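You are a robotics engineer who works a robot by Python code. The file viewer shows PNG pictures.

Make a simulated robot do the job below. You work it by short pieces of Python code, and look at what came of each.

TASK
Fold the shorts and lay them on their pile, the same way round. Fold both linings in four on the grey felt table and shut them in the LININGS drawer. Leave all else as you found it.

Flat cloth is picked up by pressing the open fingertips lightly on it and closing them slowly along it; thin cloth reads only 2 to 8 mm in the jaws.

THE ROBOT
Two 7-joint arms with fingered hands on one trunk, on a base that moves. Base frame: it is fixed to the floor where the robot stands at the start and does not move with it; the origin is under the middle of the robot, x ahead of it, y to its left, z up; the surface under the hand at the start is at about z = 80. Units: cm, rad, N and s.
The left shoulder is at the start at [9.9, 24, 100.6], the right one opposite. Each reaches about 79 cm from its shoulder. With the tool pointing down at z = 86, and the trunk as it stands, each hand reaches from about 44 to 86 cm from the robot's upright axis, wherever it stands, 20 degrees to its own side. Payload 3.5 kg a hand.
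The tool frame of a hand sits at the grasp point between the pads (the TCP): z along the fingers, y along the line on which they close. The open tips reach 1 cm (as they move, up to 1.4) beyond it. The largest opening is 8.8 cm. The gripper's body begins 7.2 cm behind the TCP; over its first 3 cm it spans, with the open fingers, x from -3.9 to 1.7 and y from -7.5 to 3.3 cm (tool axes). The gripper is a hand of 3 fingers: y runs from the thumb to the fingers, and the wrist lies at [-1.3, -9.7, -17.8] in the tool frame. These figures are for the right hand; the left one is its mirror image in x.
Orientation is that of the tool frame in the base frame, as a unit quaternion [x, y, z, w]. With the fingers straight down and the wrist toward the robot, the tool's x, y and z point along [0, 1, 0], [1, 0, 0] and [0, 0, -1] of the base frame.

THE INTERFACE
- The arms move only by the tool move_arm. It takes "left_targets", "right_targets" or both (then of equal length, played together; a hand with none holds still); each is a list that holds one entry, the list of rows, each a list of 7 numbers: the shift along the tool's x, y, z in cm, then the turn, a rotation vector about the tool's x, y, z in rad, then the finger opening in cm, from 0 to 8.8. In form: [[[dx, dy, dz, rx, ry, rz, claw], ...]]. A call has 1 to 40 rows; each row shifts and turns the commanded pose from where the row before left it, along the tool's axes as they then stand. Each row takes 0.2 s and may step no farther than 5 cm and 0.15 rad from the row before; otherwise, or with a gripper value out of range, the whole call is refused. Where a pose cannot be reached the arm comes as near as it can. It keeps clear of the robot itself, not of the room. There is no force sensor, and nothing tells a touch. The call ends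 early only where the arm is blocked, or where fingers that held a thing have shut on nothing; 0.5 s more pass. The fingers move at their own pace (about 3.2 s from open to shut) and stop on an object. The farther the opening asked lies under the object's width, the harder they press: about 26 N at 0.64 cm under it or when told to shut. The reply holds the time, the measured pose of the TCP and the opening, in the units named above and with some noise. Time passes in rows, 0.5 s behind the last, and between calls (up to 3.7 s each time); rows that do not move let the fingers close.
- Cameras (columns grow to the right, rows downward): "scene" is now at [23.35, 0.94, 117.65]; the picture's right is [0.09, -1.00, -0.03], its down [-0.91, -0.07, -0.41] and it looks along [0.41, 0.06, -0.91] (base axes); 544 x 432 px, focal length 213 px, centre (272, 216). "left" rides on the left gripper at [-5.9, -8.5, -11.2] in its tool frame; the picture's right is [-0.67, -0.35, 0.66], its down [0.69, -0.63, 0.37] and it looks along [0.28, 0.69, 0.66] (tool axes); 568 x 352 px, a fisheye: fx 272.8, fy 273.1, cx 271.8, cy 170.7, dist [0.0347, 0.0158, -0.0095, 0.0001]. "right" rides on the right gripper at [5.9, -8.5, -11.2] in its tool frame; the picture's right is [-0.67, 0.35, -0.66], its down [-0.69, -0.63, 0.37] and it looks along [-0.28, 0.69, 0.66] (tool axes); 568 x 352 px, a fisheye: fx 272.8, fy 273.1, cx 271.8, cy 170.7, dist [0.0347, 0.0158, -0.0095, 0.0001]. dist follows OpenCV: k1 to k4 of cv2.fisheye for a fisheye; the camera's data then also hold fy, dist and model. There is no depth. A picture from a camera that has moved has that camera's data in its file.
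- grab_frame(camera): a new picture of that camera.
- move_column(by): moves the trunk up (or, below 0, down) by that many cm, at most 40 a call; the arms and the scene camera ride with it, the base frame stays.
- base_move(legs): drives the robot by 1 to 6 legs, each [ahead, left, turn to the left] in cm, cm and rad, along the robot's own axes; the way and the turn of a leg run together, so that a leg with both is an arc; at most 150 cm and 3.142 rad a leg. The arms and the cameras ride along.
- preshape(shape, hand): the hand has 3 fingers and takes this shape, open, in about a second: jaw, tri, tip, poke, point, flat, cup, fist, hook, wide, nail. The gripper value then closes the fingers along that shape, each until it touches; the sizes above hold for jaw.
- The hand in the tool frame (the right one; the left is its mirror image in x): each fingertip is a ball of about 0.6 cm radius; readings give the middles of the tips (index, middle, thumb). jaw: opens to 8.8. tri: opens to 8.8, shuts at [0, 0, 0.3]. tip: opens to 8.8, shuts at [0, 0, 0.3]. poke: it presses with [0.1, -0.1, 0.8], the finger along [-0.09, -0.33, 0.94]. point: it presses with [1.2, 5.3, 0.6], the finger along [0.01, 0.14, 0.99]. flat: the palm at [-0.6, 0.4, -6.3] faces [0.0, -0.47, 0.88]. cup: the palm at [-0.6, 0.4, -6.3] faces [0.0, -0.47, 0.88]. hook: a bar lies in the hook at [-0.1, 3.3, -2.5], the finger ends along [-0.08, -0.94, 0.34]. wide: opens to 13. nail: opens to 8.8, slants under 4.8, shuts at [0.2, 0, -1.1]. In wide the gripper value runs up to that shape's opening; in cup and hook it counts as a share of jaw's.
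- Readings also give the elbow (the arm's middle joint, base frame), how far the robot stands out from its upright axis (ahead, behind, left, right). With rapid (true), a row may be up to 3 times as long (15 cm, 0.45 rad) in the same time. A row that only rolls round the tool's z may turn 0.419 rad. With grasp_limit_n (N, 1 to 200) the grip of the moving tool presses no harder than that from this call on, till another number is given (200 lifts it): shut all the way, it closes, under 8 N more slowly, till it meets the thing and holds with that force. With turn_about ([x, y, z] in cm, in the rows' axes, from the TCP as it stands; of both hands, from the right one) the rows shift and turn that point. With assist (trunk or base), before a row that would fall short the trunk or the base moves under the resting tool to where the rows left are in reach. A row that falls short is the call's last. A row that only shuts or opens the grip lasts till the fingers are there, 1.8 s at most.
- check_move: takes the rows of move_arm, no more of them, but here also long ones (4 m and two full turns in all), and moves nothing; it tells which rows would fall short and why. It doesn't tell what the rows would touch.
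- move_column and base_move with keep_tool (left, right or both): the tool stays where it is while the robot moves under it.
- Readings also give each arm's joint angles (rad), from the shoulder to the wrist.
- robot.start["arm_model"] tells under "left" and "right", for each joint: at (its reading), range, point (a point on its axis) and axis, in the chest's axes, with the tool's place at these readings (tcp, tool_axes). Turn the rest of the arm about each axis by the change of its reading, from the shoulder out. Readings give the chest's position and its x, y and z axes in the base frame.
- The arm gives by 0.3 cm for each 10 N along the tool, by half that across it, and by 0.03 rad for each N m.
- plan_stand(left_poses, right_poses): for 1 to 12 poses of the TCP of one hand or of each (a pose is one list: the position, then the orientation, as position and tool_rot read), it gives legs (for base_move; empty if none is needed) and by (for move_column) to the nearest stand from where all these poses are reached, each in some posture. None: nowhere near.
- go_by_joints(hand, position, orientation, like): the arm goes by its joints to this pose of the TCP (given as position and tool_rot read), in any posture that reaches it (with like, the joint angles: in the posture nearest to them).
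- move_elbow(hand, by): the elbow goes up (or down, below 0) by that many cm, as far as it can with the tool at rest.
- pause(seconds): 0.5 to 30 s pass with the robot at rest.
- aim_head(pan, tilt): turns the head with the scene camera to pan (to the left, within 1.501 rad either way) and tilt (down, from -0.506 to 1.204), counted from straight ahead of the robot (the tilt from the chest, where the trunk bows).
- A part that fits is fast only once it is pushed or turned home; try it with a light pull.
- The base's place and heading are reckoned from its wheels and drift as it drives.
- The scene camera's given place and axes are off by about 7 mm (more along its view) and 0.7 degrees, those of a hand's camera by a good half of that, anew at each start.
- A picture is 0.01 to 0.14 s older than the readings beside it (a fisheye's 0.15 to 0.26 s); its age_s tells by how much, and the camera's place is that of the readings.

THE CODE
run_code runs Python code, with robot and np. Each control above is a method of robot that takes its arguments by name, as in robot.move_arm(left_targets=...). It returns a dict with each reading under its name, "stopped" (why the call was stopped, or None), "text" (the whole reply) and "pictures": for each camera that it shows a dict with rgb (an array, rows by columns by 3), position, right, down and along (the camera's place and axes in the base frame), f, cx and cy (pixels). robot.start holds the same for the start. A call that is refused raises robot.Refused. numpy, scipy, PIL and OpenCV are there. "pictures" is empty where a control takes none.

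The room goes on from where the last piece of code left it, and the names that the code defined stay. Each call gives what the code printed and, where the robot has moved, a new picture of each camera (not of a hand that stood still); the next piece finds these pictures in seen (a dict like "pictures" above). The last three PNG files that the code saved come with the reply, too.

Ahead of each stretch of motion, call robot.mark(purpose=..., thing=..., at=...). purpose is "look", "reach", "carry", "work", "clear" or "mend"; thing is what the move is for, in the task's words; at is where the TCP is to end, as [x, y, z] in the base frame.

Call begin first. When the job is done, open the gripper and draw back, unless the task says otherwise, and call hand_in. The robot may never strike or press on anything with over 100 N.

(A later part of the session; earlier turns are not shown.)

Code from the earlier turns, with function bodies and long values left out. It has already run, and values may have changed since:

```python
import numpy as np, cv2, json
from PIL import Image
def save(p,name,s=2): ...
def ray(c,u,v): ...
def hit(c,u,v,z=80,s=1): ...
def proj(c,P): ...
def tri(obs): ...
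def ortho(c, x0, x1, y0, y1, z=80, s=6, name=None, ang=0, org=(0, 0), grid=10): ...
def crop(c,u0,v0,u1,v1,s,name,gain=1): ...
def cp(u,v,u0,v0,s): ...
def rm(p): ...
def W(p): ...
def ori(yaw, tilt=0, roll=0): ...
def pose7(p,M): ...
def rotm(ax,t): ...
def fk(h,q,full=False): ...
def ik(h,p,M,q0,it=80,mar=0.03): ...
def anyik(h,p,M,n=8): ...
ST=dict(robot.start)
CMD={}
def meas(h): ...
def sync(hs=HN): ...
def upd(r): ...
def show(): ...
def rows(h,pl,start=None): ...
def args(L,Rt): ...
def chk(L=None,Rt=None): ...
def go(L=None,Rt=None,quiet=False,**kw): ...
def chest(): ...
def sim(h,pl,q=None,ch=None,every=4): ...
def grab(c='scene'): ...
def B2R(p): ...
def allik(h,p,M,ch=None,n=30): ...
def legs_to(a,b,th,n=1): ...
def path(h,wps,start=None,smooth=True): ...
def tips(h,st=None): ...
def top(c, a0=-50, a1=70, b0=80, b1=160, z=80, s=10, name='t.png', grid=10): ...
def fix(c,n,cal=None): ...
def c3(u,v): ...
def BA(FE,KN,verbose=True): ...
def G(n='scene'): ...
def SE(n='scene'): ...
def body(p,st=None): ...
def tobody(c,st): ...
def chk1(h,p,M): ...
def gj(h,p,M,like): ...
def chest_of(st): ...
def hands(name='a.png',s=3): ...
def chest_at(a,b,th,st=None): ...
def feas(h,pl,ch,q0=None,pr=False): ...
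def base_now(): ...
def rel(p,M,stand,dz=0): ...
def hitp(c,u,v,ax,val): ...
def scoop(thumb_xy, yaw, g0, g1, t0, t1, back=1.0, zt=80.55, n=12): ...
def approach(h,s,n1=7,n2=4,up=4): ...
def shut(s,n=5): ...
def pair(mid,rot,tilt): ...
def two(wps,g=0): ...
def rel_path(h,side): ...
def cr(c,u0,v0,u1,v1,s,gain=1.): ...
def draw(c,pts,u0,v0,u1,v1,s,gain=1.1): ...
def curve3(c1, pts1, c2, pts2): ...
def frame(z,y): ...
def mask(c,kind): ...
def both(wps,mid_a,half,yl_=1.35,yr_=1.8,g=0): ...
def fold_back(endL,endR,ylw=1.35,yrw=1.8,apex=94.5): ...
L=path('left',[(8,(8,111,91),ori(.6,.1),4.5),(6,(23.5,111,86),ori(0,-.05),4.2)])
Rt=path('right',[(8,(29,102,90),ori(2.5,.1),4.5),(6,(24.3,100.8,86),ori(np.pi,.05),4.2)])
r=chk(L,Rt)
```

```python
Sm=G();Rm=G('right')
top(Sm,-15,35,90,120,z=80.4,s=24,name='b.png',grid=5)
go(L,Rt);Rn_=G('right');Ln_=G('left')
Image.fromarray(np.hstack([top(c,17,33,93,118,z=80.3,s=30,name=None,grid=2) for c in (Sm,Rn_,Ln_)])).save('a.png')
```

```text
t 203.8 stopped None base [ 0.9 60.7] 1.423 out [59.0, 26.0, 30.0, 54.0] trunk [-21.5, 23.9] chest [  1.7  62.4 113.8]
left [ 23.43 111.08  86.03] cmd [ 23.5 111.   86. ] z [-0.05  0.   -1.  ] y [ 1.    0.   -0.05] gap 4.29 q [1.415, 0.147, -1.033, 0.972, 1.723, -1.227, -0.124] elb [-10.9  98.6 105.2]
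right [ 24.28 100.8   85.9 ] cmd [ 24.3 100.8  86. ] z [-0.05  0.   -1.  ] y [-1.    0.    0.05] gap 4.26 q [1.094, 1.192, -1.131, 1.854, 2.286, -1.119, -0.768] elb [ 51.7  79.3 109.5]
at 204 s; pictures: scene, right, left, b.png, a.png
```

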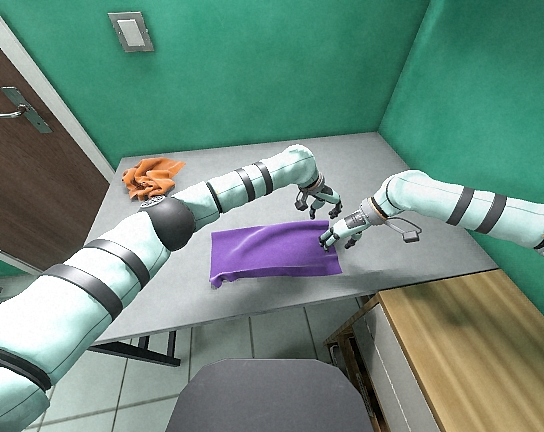

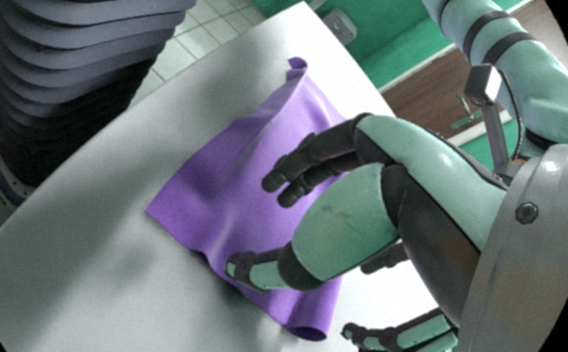

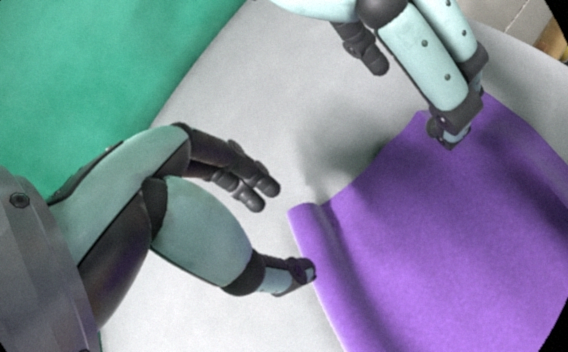

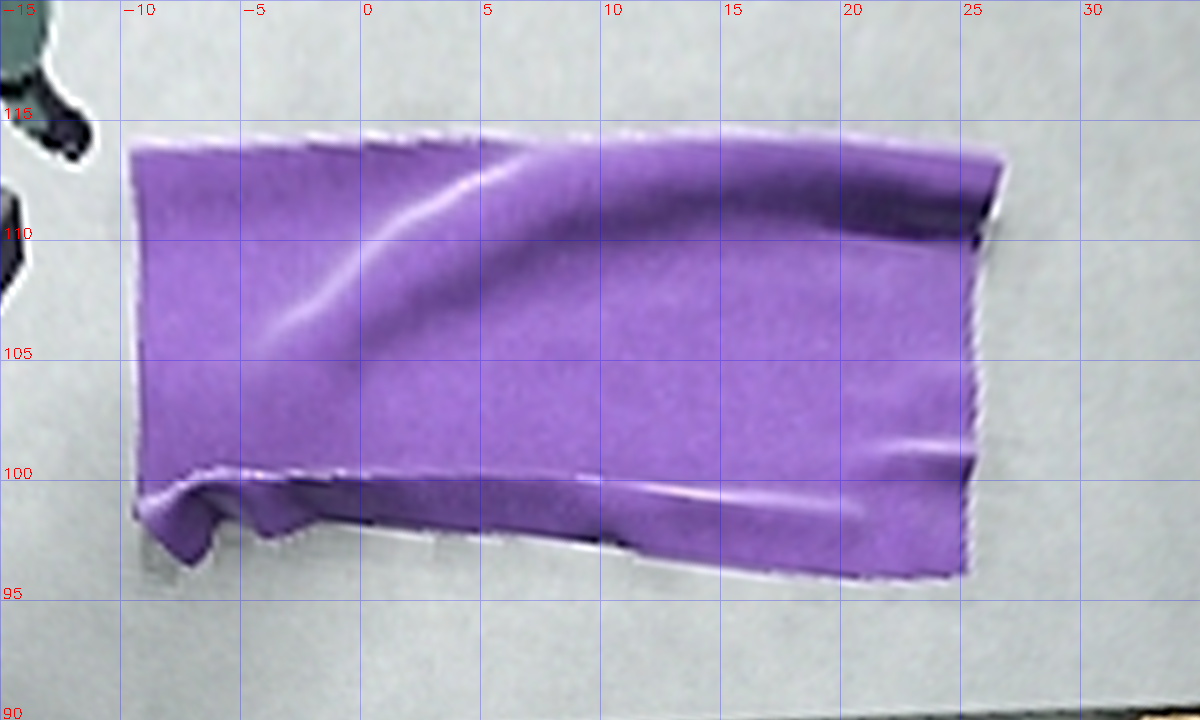

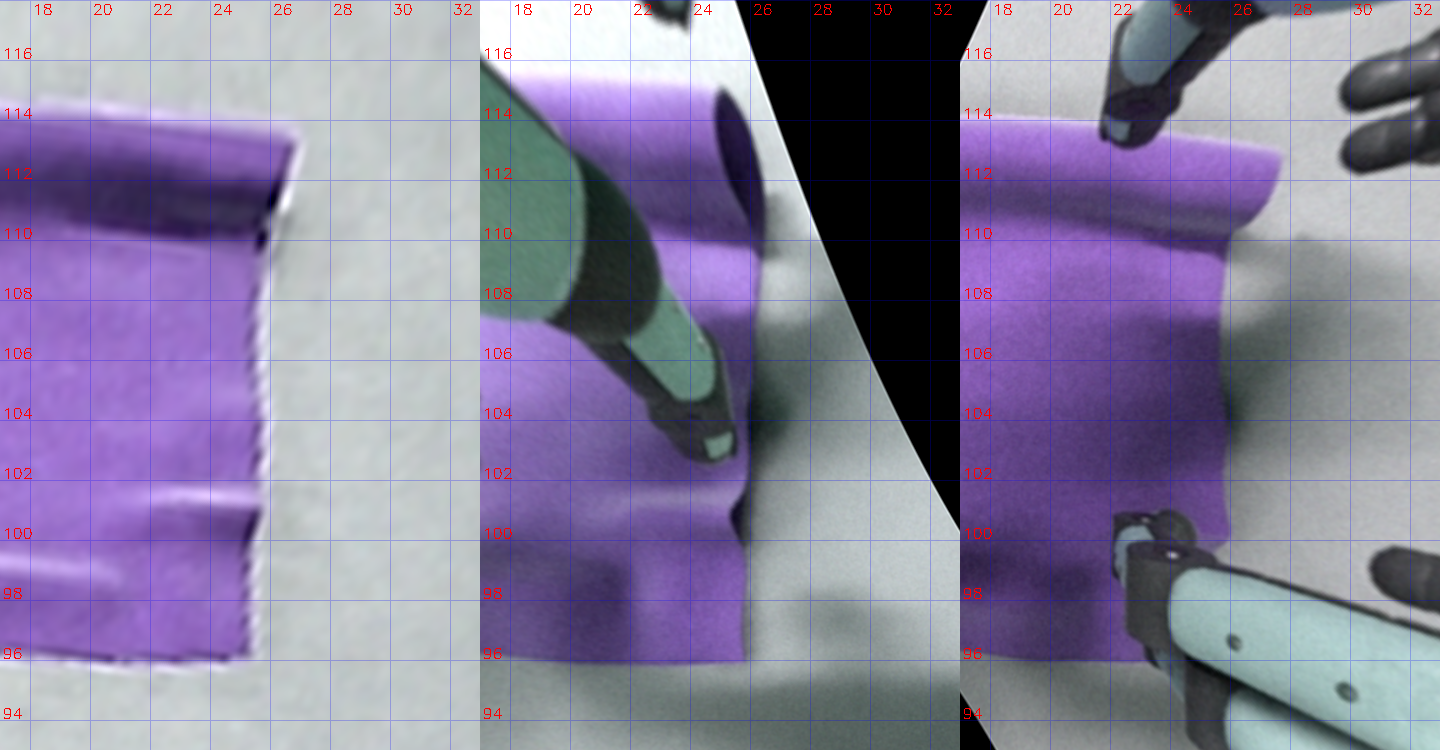

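```python
def scoop2(outer_xy,yaw,outer,g0,g1,dz0,dz1,back=.5,zt=80.45,n=10):
    # outer tip ('thumb' or 'fingers') slides on the table; inner tip stands dz higher and gives way by 'back'
    s=1 if outer=='thumb' else -1
    d=s*np.array([np.cos(yaw),np.sin(yaw),0]);T0=np.array([*outer_xy,zt]);out=[]
    F0=np.sqrt((g0+1.25)**2-dz0**2)
    for k in np.linspace(0,1,n+1):
        g=g0+(g1-g0)*k;dz=dz0+(dz1-dz0)*k;h=(g+1.25)/2;t=np.arcsin(dz/(2*h));M=ori(yaw,s*t)
        th=T0+d*(F0-back*k-2*h*np.cos(t));out.append((th+s*h*M[:,1]-.25*M[:,2],M,g))
    return out
sr=scoop2((27.0,101.0),np.pi,'thumb',4.2,.4,.35,.3);sl=scoop2((27.3,110.2),0,'fingers',4.2,.4,.35,.3)
L=path('left',[(5,*sl[0])])+sl+shut(sl,4);Rt=path('right',[(5,*sr[0])])+sr+shut(sr,4)
print(np.round(sl[0][0],2),np.round(sl[-1][0],2),np.round(sr[0][0],2),np.round(sr[-1][0],2))
r=chk(L,Rt)
if 'every row' in r['text']:
    go(L,Rt);hands('a.png')
```

```text
[ 24.6  110.2   80.87] [ 23.22 110.2   80.85] [ 24.3  101.    80.87] [ 22.92 101.    80.85]
left_targets 20 maxstep 1.42 0.032
right_targets 20 maxstep 1.37 0.032
every row is in reach
left fingertips at the last pose, as now bent (base frame): [[65.3, 91.9, 80.2], [65.9, 93.2, 80.1], [60.4, 94.4, 81.2]]
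right fingertips at the last pose, as now bent (base frame): [[56.6, 85.5, 81.0], [57.1, 86.8, 80.9], [61.8, 83.9, 80.0]]
t 208.6 stopped None base [ 0.9 60.7] 1.423 out [58.0, 26.0, 31.0, 53.0] trunk [-21.5, 23.9] chest [  1.6  62.3 113.8]
left [ 23.16 110.2   81.15] cmd [ 23.22 110.2   80.85] z [-0.18 -0.   -0.98] y [ 0.98 -0.   -0.18] gap 0.32 q [1.41, 0.028, -1.082, 0.785, 1.689, -1.262, -0.157] elb [ -7.9  96.9 104.3]
right [ 22.91 100.97  80.88] cmd [ 22.92 101.    80.85] z [-0.19 -0.   -0.98] y [-0.98 -0.    0.19] gap 0.29 q [0.934, 1.08, -1.07, 1.717, 2.34, -1.073, -0.99] elb [ 50.6  78.8 104.6]
at 209 s; pictures: scene, right, left, a.png
```

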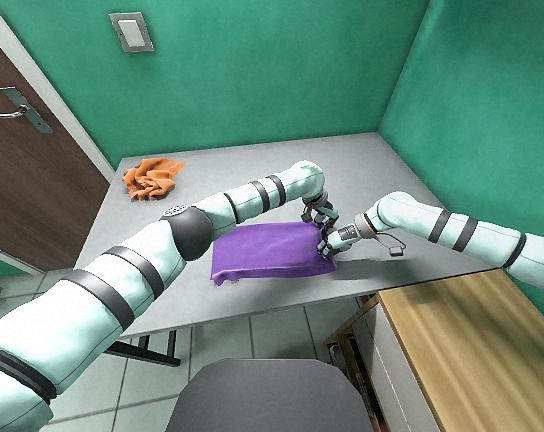

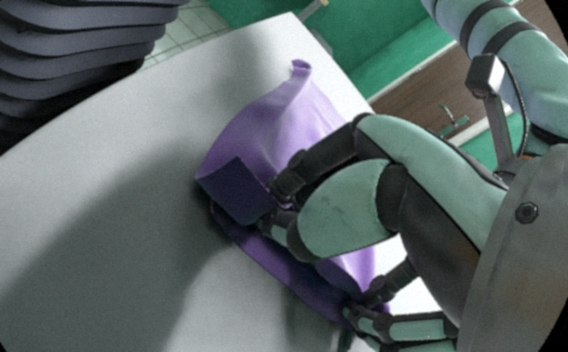

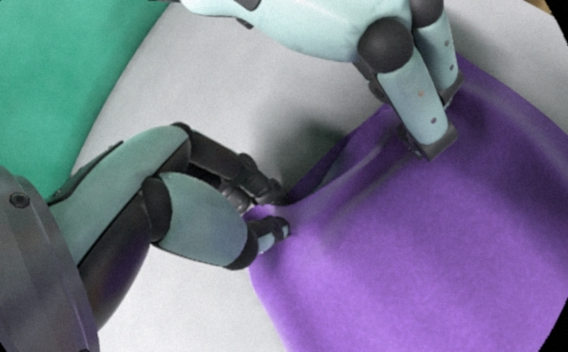

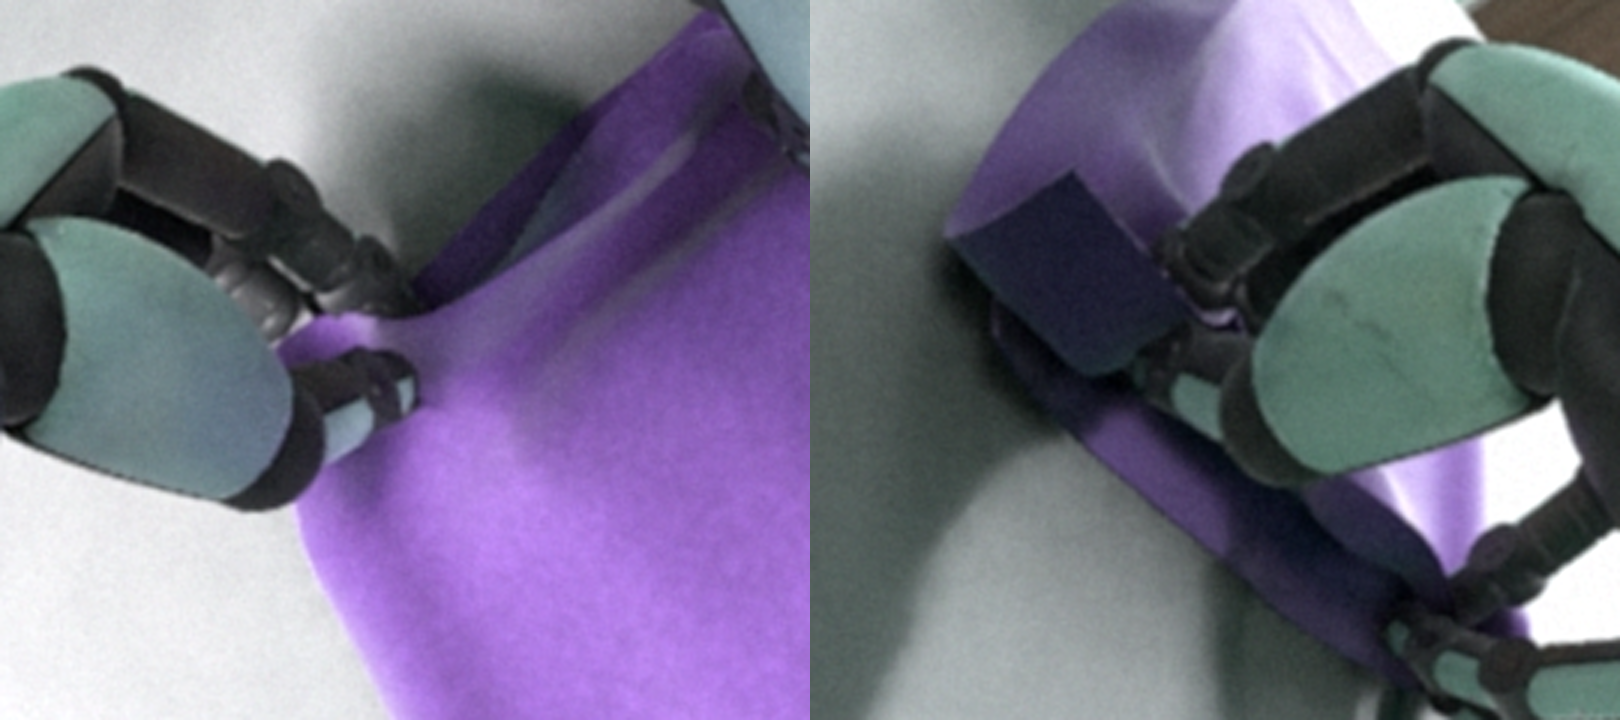

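```python
Ro=G('right');Lo=G('left')
print(ST['right_fingertips'],ST['left_fingertips']);print(rm(tips('right')),rm(tips('left')))
for uv in [(995,335),(1060,410),(1150,500),(1270,595),(1390,675)]:
    print(rm(hit(Ro,*cp(uv[0]-810,uv[1],150,100,3),80.3)),rm(hit(Ro,*cp(uv[0]-810,uv[1],150,100,3),80.8)))
for uv in [(420,275),(520,180),(620,95),(700,15)]: print('L',rm(hit(Lo,*cp(*uv,150,100,3),80.3)),rm(hit(Lo,*cp(*uv,150,100,3),80.8)))
Image.fromarray(cr(Ro,170,130,400,352,6,1.8)).save('a.png')
```

```text
[[0.51, 0.48, 0.21], [-0.95, 0.75, 0.2], [-0.22, 0.06, -0.05]] [[-0.74, 0.64, 0.27], [0.91, 0.55, 0.17], [0.01, -0.08, 0.0]]
[[ 22.4 100.5  80.8]
 [ 22.1 101.9  80.8]
 [ 22.9 101.2  80.9]] [[ 23.7 109.5  80.8]
 [ 23.7 111.1  80.9]
 [ 23.1 110.2  81.2]]
[24.4 98.3 80.3] [24.9 98.2 80.8]
[ 24.7 100.   80.3] [25.2 99.7 80.8]
[ 25.  102.3  80.3] [ 25.4 102.   80.8]
[ 25.  105.8  80.3] [ 25.4 105.2  80.8]
[ 24.8 110.2  80.3] [ 25.2 109.4  80.8]
L [ 24.7 108.9  80.3] [ 24.4 108.7  80.8]
L [ 24.6 106.1  80.3] [ 24.3 106.1  80.8]
L [ 24.4 103.7  80.3] [ 24.1 103.7  80.8]
L [ 24.4 101.6  80.3] [ 24.1 101.7  80.8]
at 209 s; pictures: a.png
```

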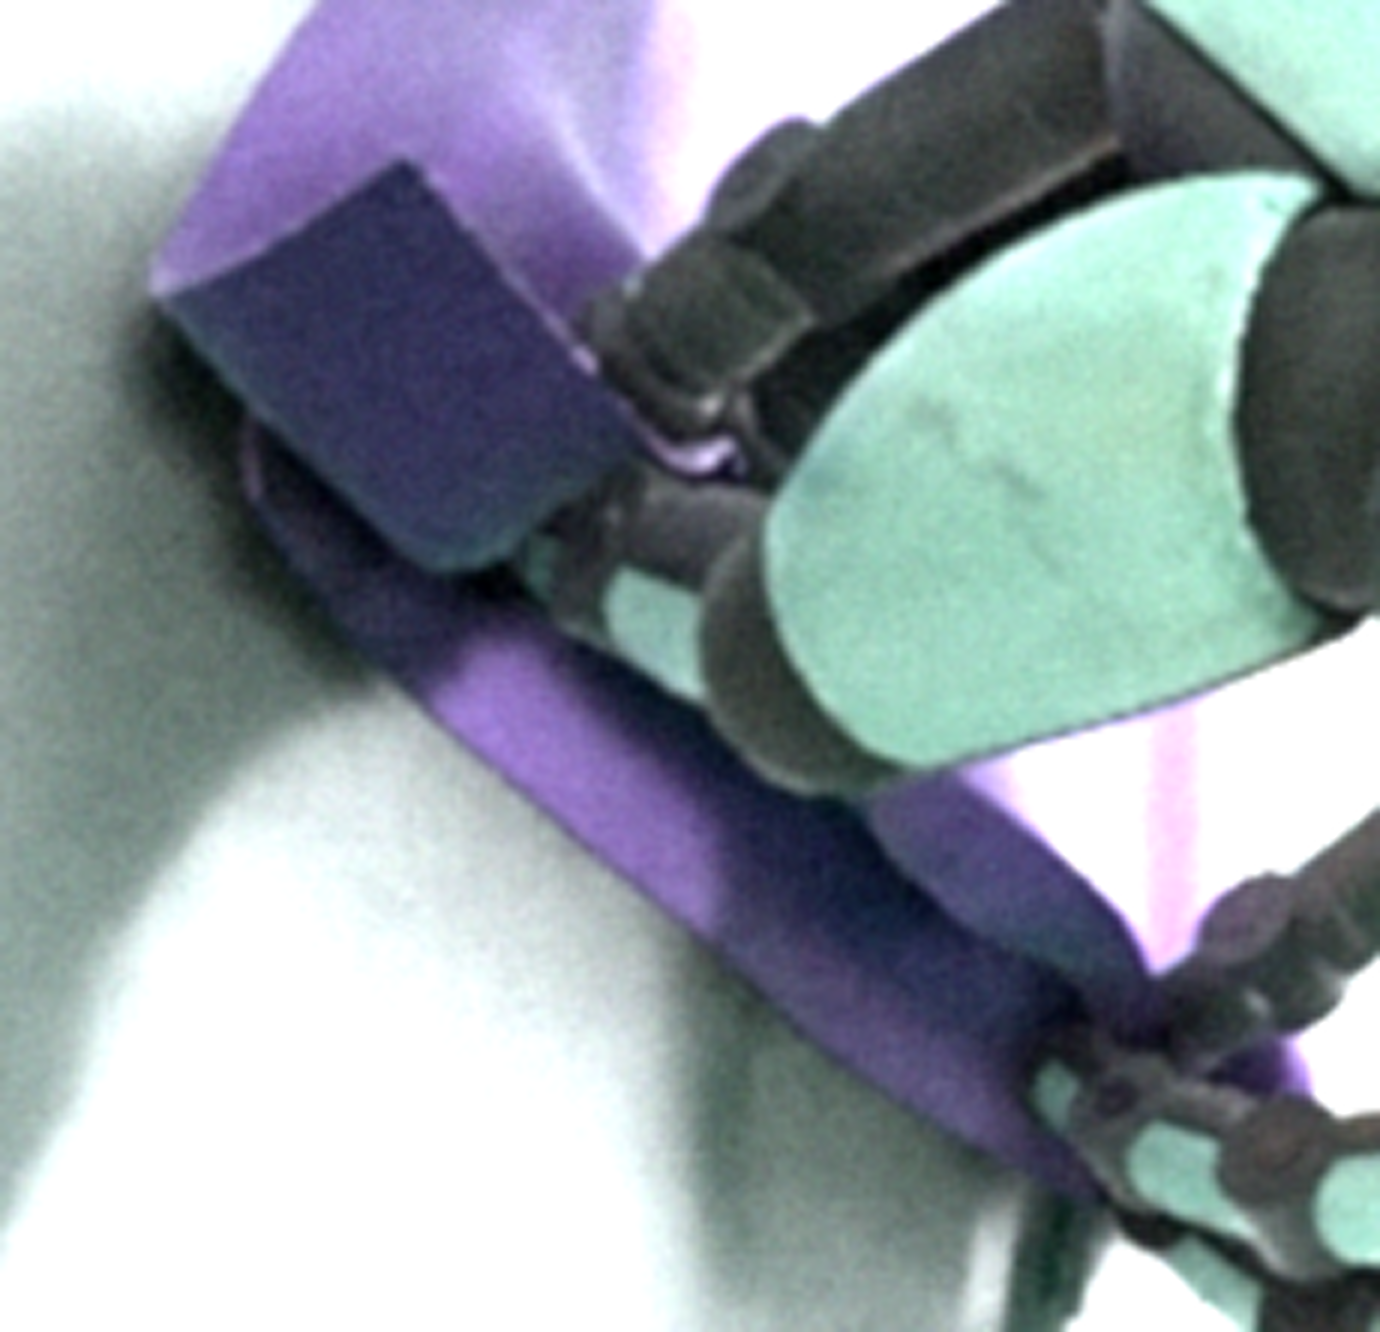

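```python
robot.mark(purpose="mend",thing="purple lining",at=list(W([20.5,101,80.8])))
sr=scoop2((24.2,101.0),np.pi,'thumb',3.8,.7,.2,.25,back=.3,zt=80.45,n=14)
p0=CMD['right'][0]
Rt=path('right',[(2,p0+[0,0,.8],None,1.2),(5,sr[0][0]+[0,0,.9],sr[0][1],3.8),(3,*sr[0])])+sr
last=sr[-1];Rt+=[(last[0]-[0,0,.12],last[1],g) for g in (.3,0,0,0)]
r=chk(None,Rt)
if 'every row' in r['text']:
    go(None,Rt[:10]);Ra_=grab('right');print(rm(tips('right')))
    go(None,Rt[10:]);print(rm(tips('right')))
    Image.fromarray(np.hstack([cr(Ra_,170,110,400,352,3,1.8),cr(grab('right'),170,110,400,352,3,1.8)])).save('a.png')
```

```text
right_targets 29 maxstep 0.45 0.029
every row is in reach
right fingertips at the last pose, as now bent (base frame): [[56.5, 85.5, 80.5], [56.7, 87.0, 80.5], [57.0, 86.1, 80.8]]
t 211.1 stopped None base [ 0.9 60.7] 1.423 out [58.0, 26.0, 31.0, 52.0] trunk [-21.5, 23.9] chest [  1.6  62.3 113.8]
left [ 23.12 110.2   81.16] cmd [ 23.22 110.2   80.85] z [-0.18 -0.   -0.98] y [ 0.98 -0.   -0.18] gap 0.29 q [1.412, 0.03, -1.082, 0.787, 1.688, -1.262, -0.155] elb [ -7.9  96.9 104.3]
right [ 21.67 101.    81.08] cmd [ 21.69 101.    80.8 ] z [-0.04 -0.   -1.  ] y [-1.   -0.    0.04] gap 3.74 q [1.065, 1.07, -1.194, 1.789, 2.154, -1.038, -0.77] elb [ 49.8  81.  106.5]
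[[ 19.2 100.5  80.9]
 [ 19.2 101.9  80.8]
 [ 24.2 101.   80.8]]
t 215.3 stopped None base [ 0.9 60.7] 1.423 out [58.0, 26.0, 31.0, 52.0] trunk [-21.5, 23.9] chest [  1.6  62.3 113.8]
left [ 23.15 110.23  81.16] cmd [ 23.22 110.2   80.85] z [-0.18 -0.   -0.98] y [ 0.98 -0.   -0.18] gap 0.29 q [1.412, 0.03, -1.08, 0.787, 1.689, -1.264, -0.155] elb [ -7.9  96.9 104.3]
right [ 20.41 101.05  80.88] cmd [ 20.45 101.    80.7 ] z [-0.13  0.   -0.99] y [-0.99  0.    0.13] gap 0.59 q [1.009, 1.047, -1.145, 1.768, 2.21, -1.009, -0.857] elb [ 49.7  80.5 105.1]
[[ 19.8 100.7  80.7]
 [ 19.7 102.   80.8]
 [ 20.5 101.   81. ]]
at 215 s; pictures: scene, right, a.png
```

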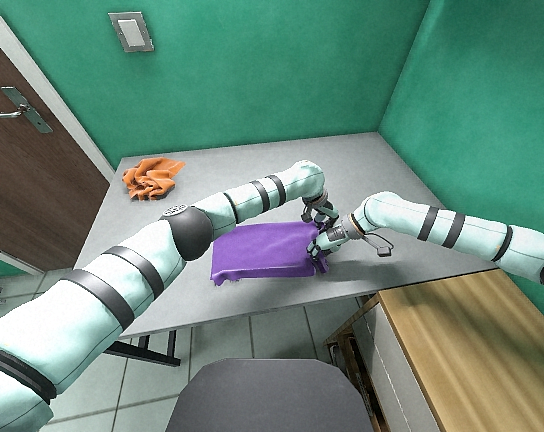

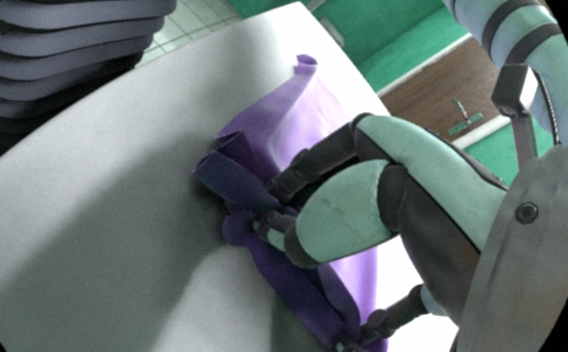

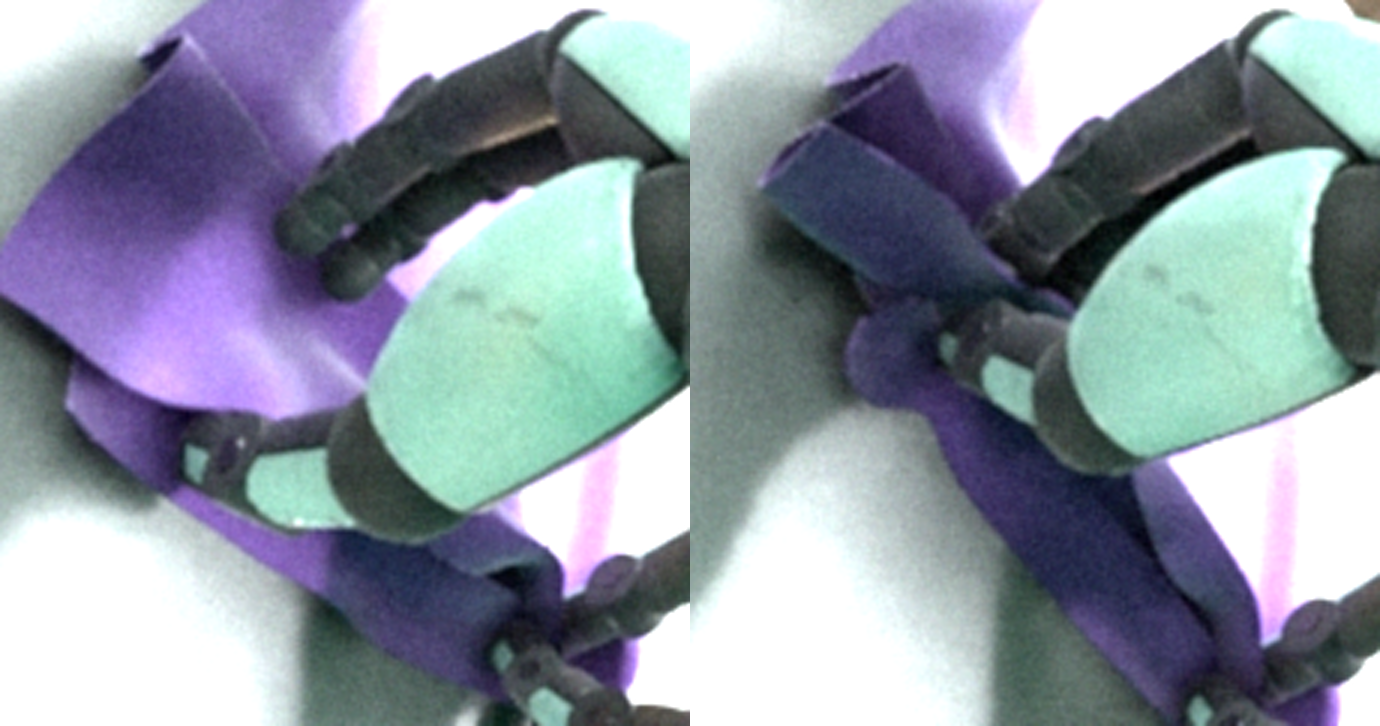

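```python
show()
cs=G('scene'); cl=G('left'); cr_=G('right')
save(cs,'s.png',2); save(cl,'l.png',2); save(cr_,'r.png',2)
```

```text
t 215.3 stopped None base [ 0.9 60.7] 1.423 out [58.0, 26.0, 31.0, 52.0] trunk [-21.5, 23.9] chest [  1.6  62.3 113.8]
left [ 23.15 110.23  81.16] cmd [ 23.22 110.2   80.85] z [-0.18 -0.   -0.98] y [ 0.98 -0.   -0.18] gap 0.29 q [1.412, 0.03, -1.08, 0.787, 1.689, -1.264, -0.155] elb [ -7.9  96.9 104.3]
right [ 20.41 101.05  80.88] cmd [ 20.45 101.    80.7 ] z [-0.13  0.   -0.99] y [-0.99  0.    0.13] gap 0.59 q [1.009, 1.047, -1.145, 1.768, 2.21, -1.009, -0.857] elb [ 49.7  80.5 105.1]
at 215 s; pictures: s.png, l.png, r.png
```

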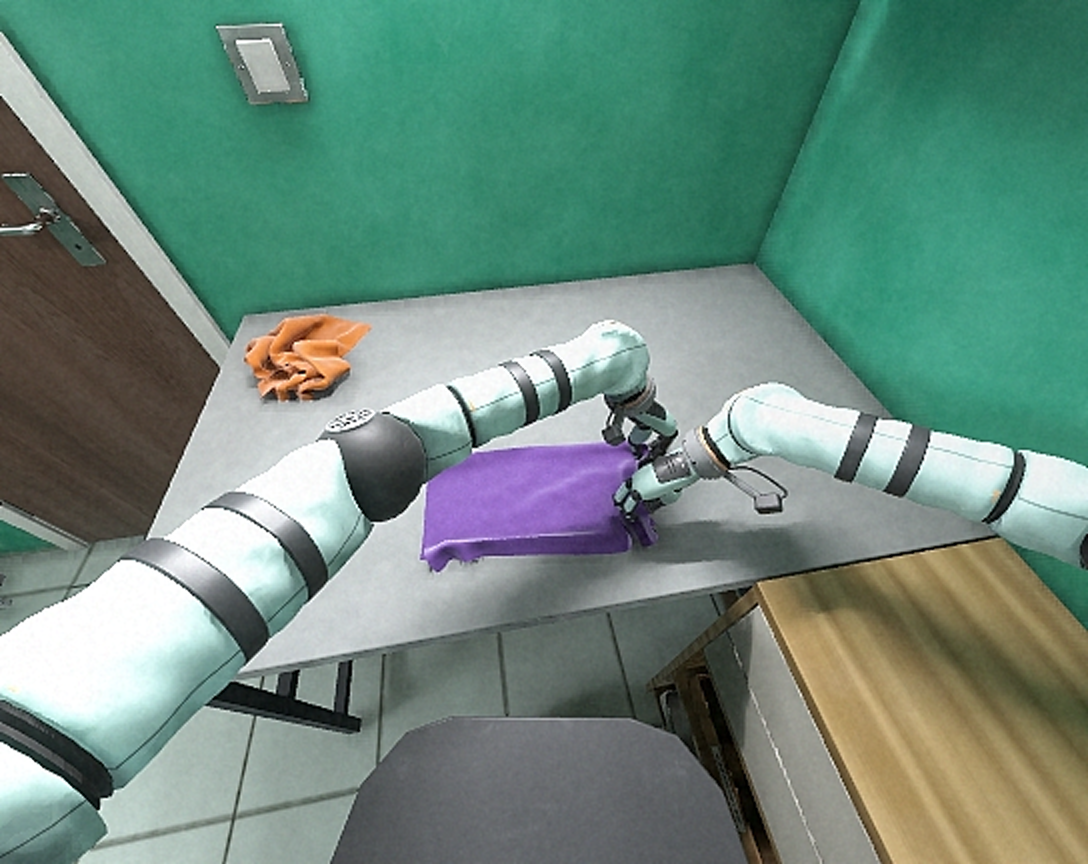

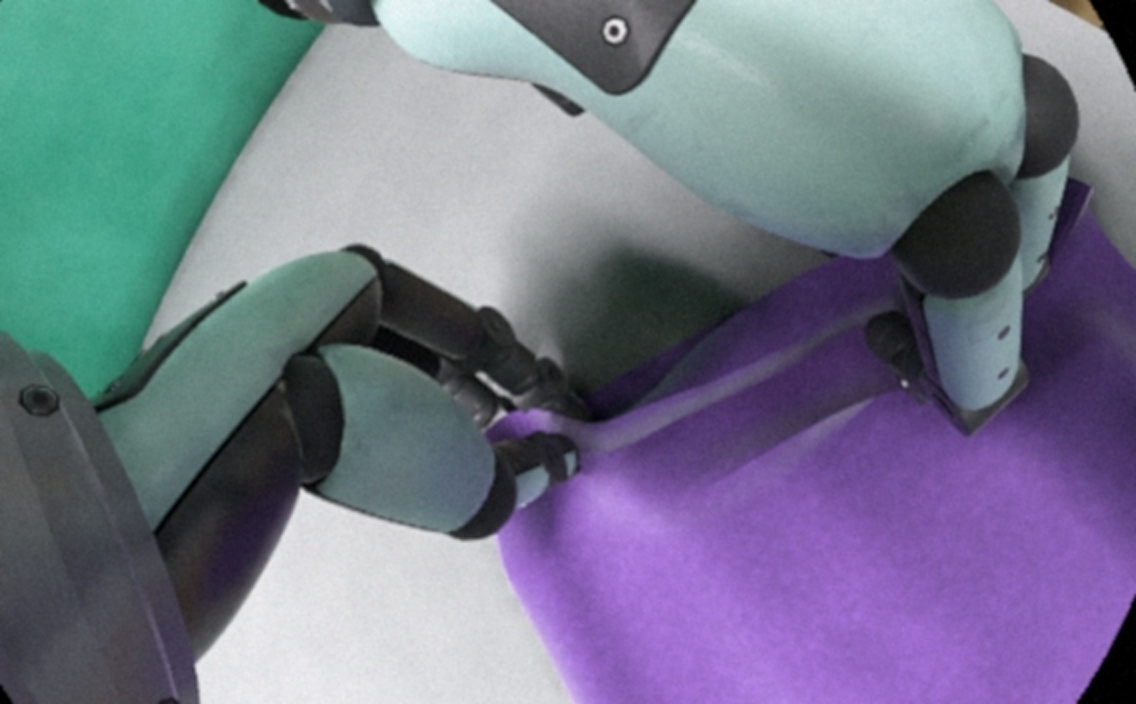

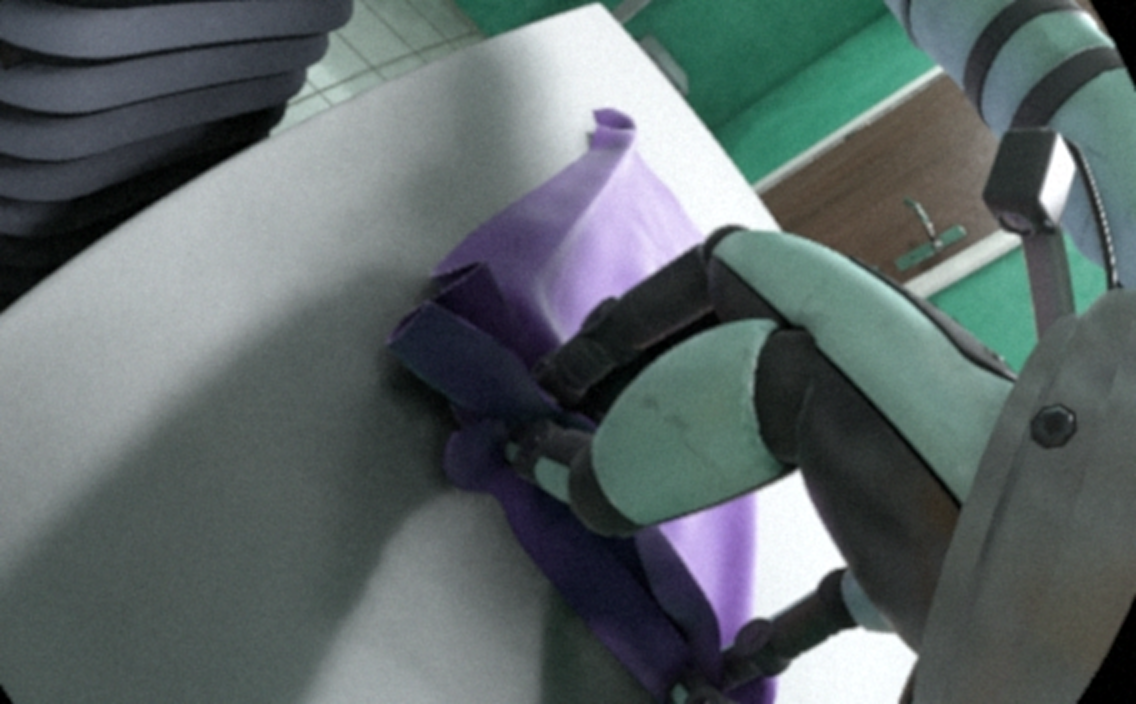

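```python
L=path('left',[(5,[20.5,110.2,87.0],ori(0,-0.12),0)])
Rt=path('right',[(5,[18.3,101.0,86.6],ori(np.pi,0.1),0)])
r=chk(L,Rt)
if 'every row' in r['text']:
    robot.mark(purpose='work',thing='purple lining',at=list(W([-5,105,82])))
    go(L,Rt)
    cs=G('scene'); cl=G('left'); cr_=G('right')
    save(cs,'s.png',2); save(cl,'l.png',2); save(cr_,'r.png',2)
```

```text
left_targets 5 maxstep 1.8 0.013
right_targets 5 maxstep 1.68 0.006
every row is in reach
left fingertips at the last pose, as now bent (base frame): [[60.9, 93.5, 86.7], [61.3, 95.0, 86.8], [60.5, 94.5, 87.1]]
right fingertips at the last pose, as now bent (base frame): [[54.3, 86.5, 86.4], [54.7, 87.8, 86.4], [55.1, 86.6, 86.6]]
t 216.8 stopped None base [ 0.9 60.7] 1.423 out [58.0, 26.0, 30.0, 51.0] trunk [-21.5, 23.9] chest [  1.7  62.4 113.8]
left [ 20.39 110.19  87.13] cmd [ 20.5 110.2  87. ] z [-0.12  0.   -0.99] y [ 0.99 -0.   -0.12] gap 0.25 q [1.407, 0.236, -1.044, 1.136, 1.728, -1.346, 0.021] elb [-13.4  99.5 105.5]
right [ 18.3  101.04  86.6 ] cmd [ 18.3 101.   86.6] z [-0.1  -0.   -0.99] y [-0.99  0.    0.1 ] gap 0.4 q [1.138, 1.082, -1.147, 1.883, 2.203, -1.044, -0.653] elb [ 49.7  81.9 108.3]
at 217 s; pictures: scene, right, left, s.png, l.png, r.png
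```

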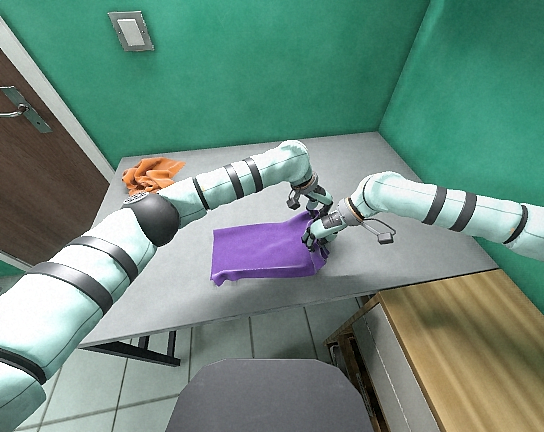

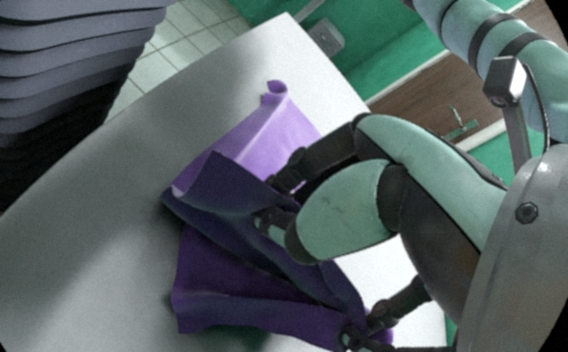

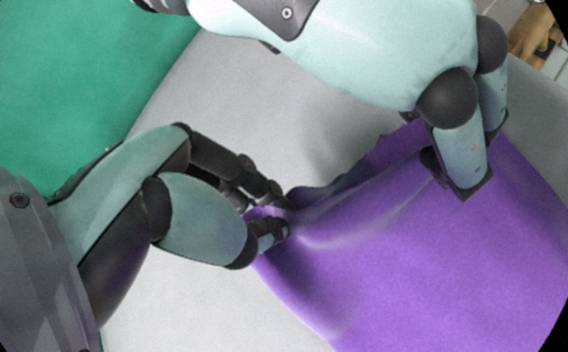

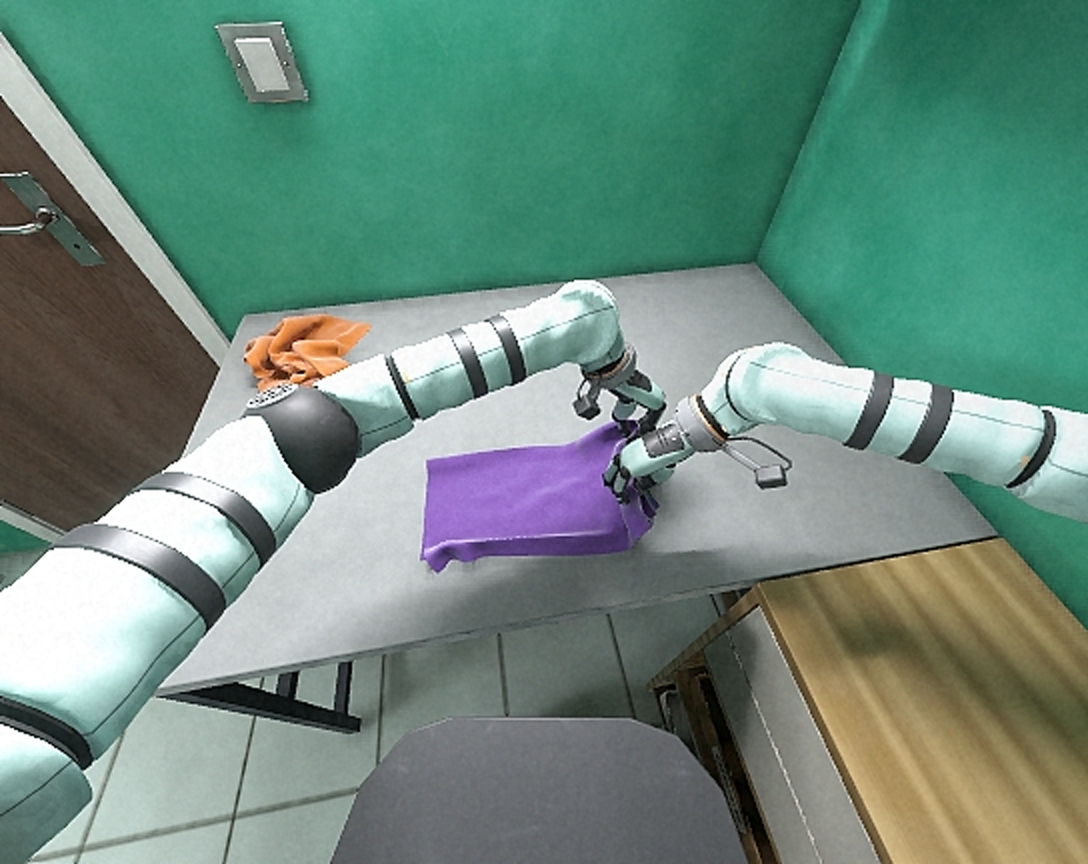

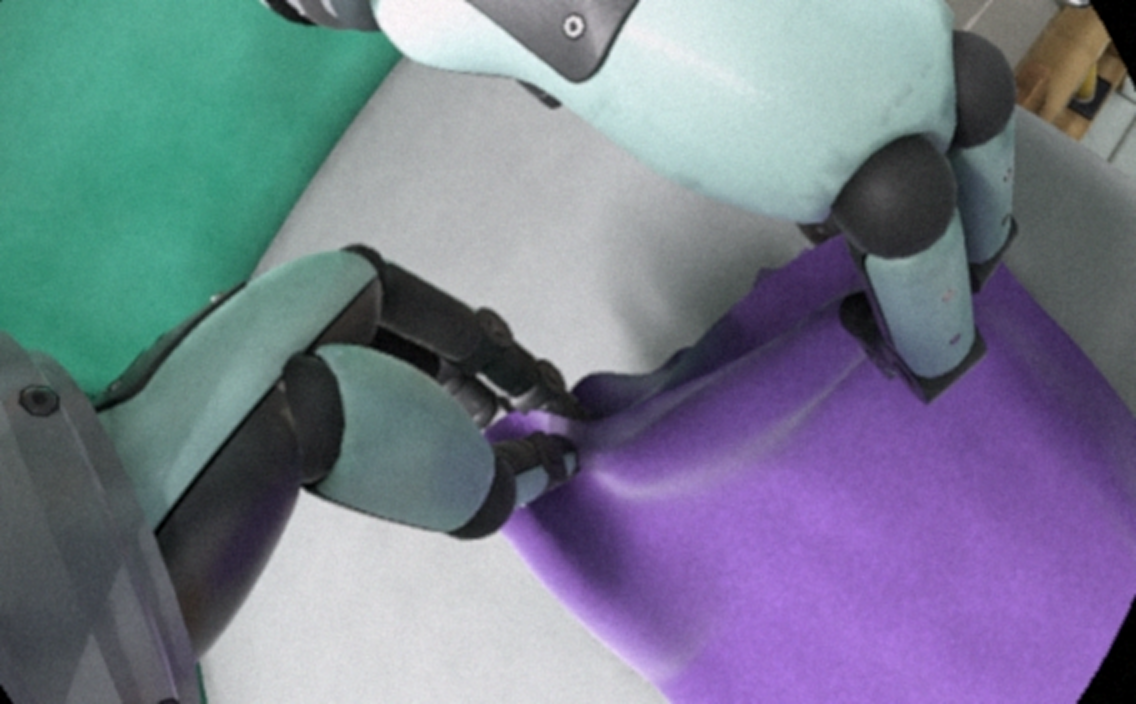

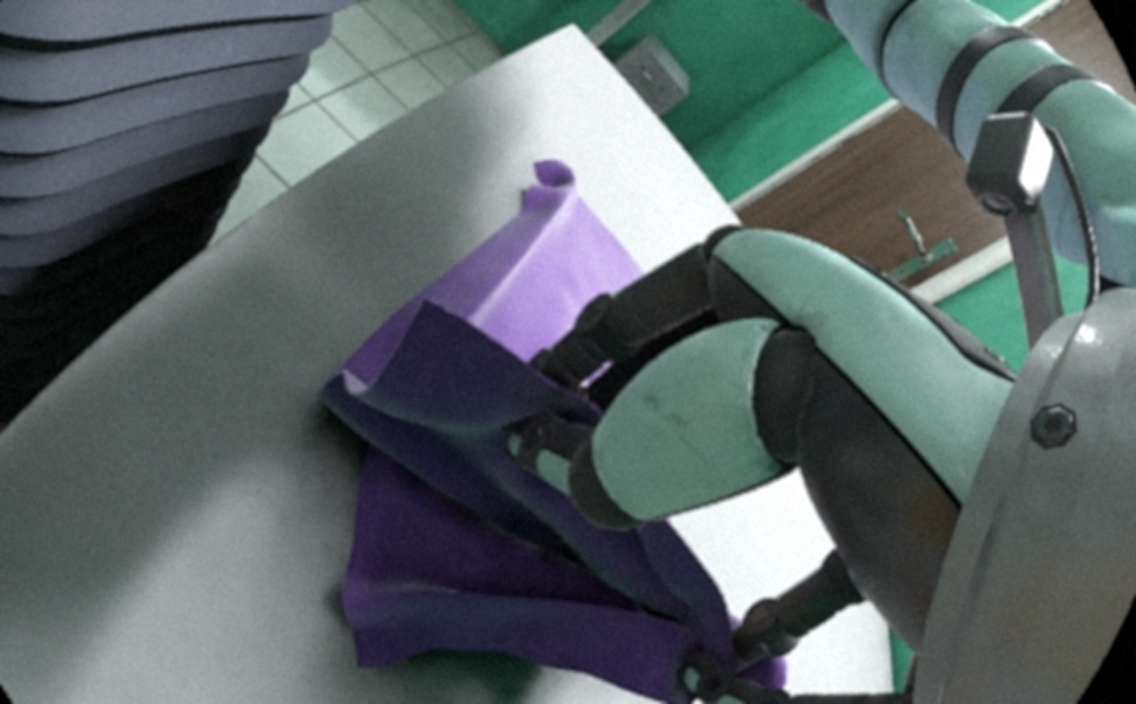

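```python
Image.fromarray(cr(cr_,130,130,410,352,4,1.8)).save('a.png')
Image.fromarray(cr(cs,280,190,360,290,9,1.3)).save('b.png')
Image.fromarray(cr(cl,230,80,530,260,4,1.6)).save('c.png')
for nm,(u,v) in dict(corner=(360,665),valley=(345,590),nearedge=(368,450),topcorner=(430,303),topfold=(322,395),e1=(450,650),e2=(550,662),e3=(650,695)).items():
    print(nm,[hitp(cr_,(u+.5)/2-.5,(v+.5)/2-.5,2,z) for z in (80.2,81.5,83,85)])
print(rm(cr_['position']))
```

```text
corner [array([ 24.3, 102.4,  80.2]), array([ 24.6, 101.8,  81.5]), array([ 24.9, 101.2,  83. ]), array([ 25.3, 100.3,  85. ])]
valley [array([ 22.5, 100.8,  80.2]), array([ 22.9, 100.4,  81.5]), array([23.4, 99.9, 83. ]), array([24.1, 99.2, 85. ])]
nearedge [array([17.9, 99. , 80.2]), array([18.7, 98.7, 81.5]), array([19.6, 98.3, 83. ]), array([20.8, 97.9, 85. ])]
topcorner [array([10.2, 97.5, 80.2]), array([11.6, 97.3, 81.5]), array([13.2, 97.1, 83. ]), array([15.3, 96.8, 85. ])]
topfold [array([17.5, 96.5, 80.2]), array([18.3, 96.4, 81.5]), array([19.2, 96.3, 83. ]), array([20.5, 96.1, 85. ])]
e1 [array([ 22.2, 105.2,  80.2]), array([ 22.7, 104.4,  81.5]), array([ 23.2, 103.5,  83. ]), array([ 23.9, 102.3,  85. ])]
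e2 [array([ 20.5, 109.6,  80.2]), array([ 21.1, 108.5,  81.5]), array([ 21.8, 107.2,  83. ]), array([ 22.6, 105.5,  85. ])]
e3 [array([ 19.4, 116.3,  80.2]), array([ 20.1, 114.6,  81.5]), array([ 20.8, 112.7,  83. ]), array([ 21.9, 110.2,  85. ])]
[27.9 95.3 96.8]
at 217 s; pictures: a.png, b.png, c.png
```

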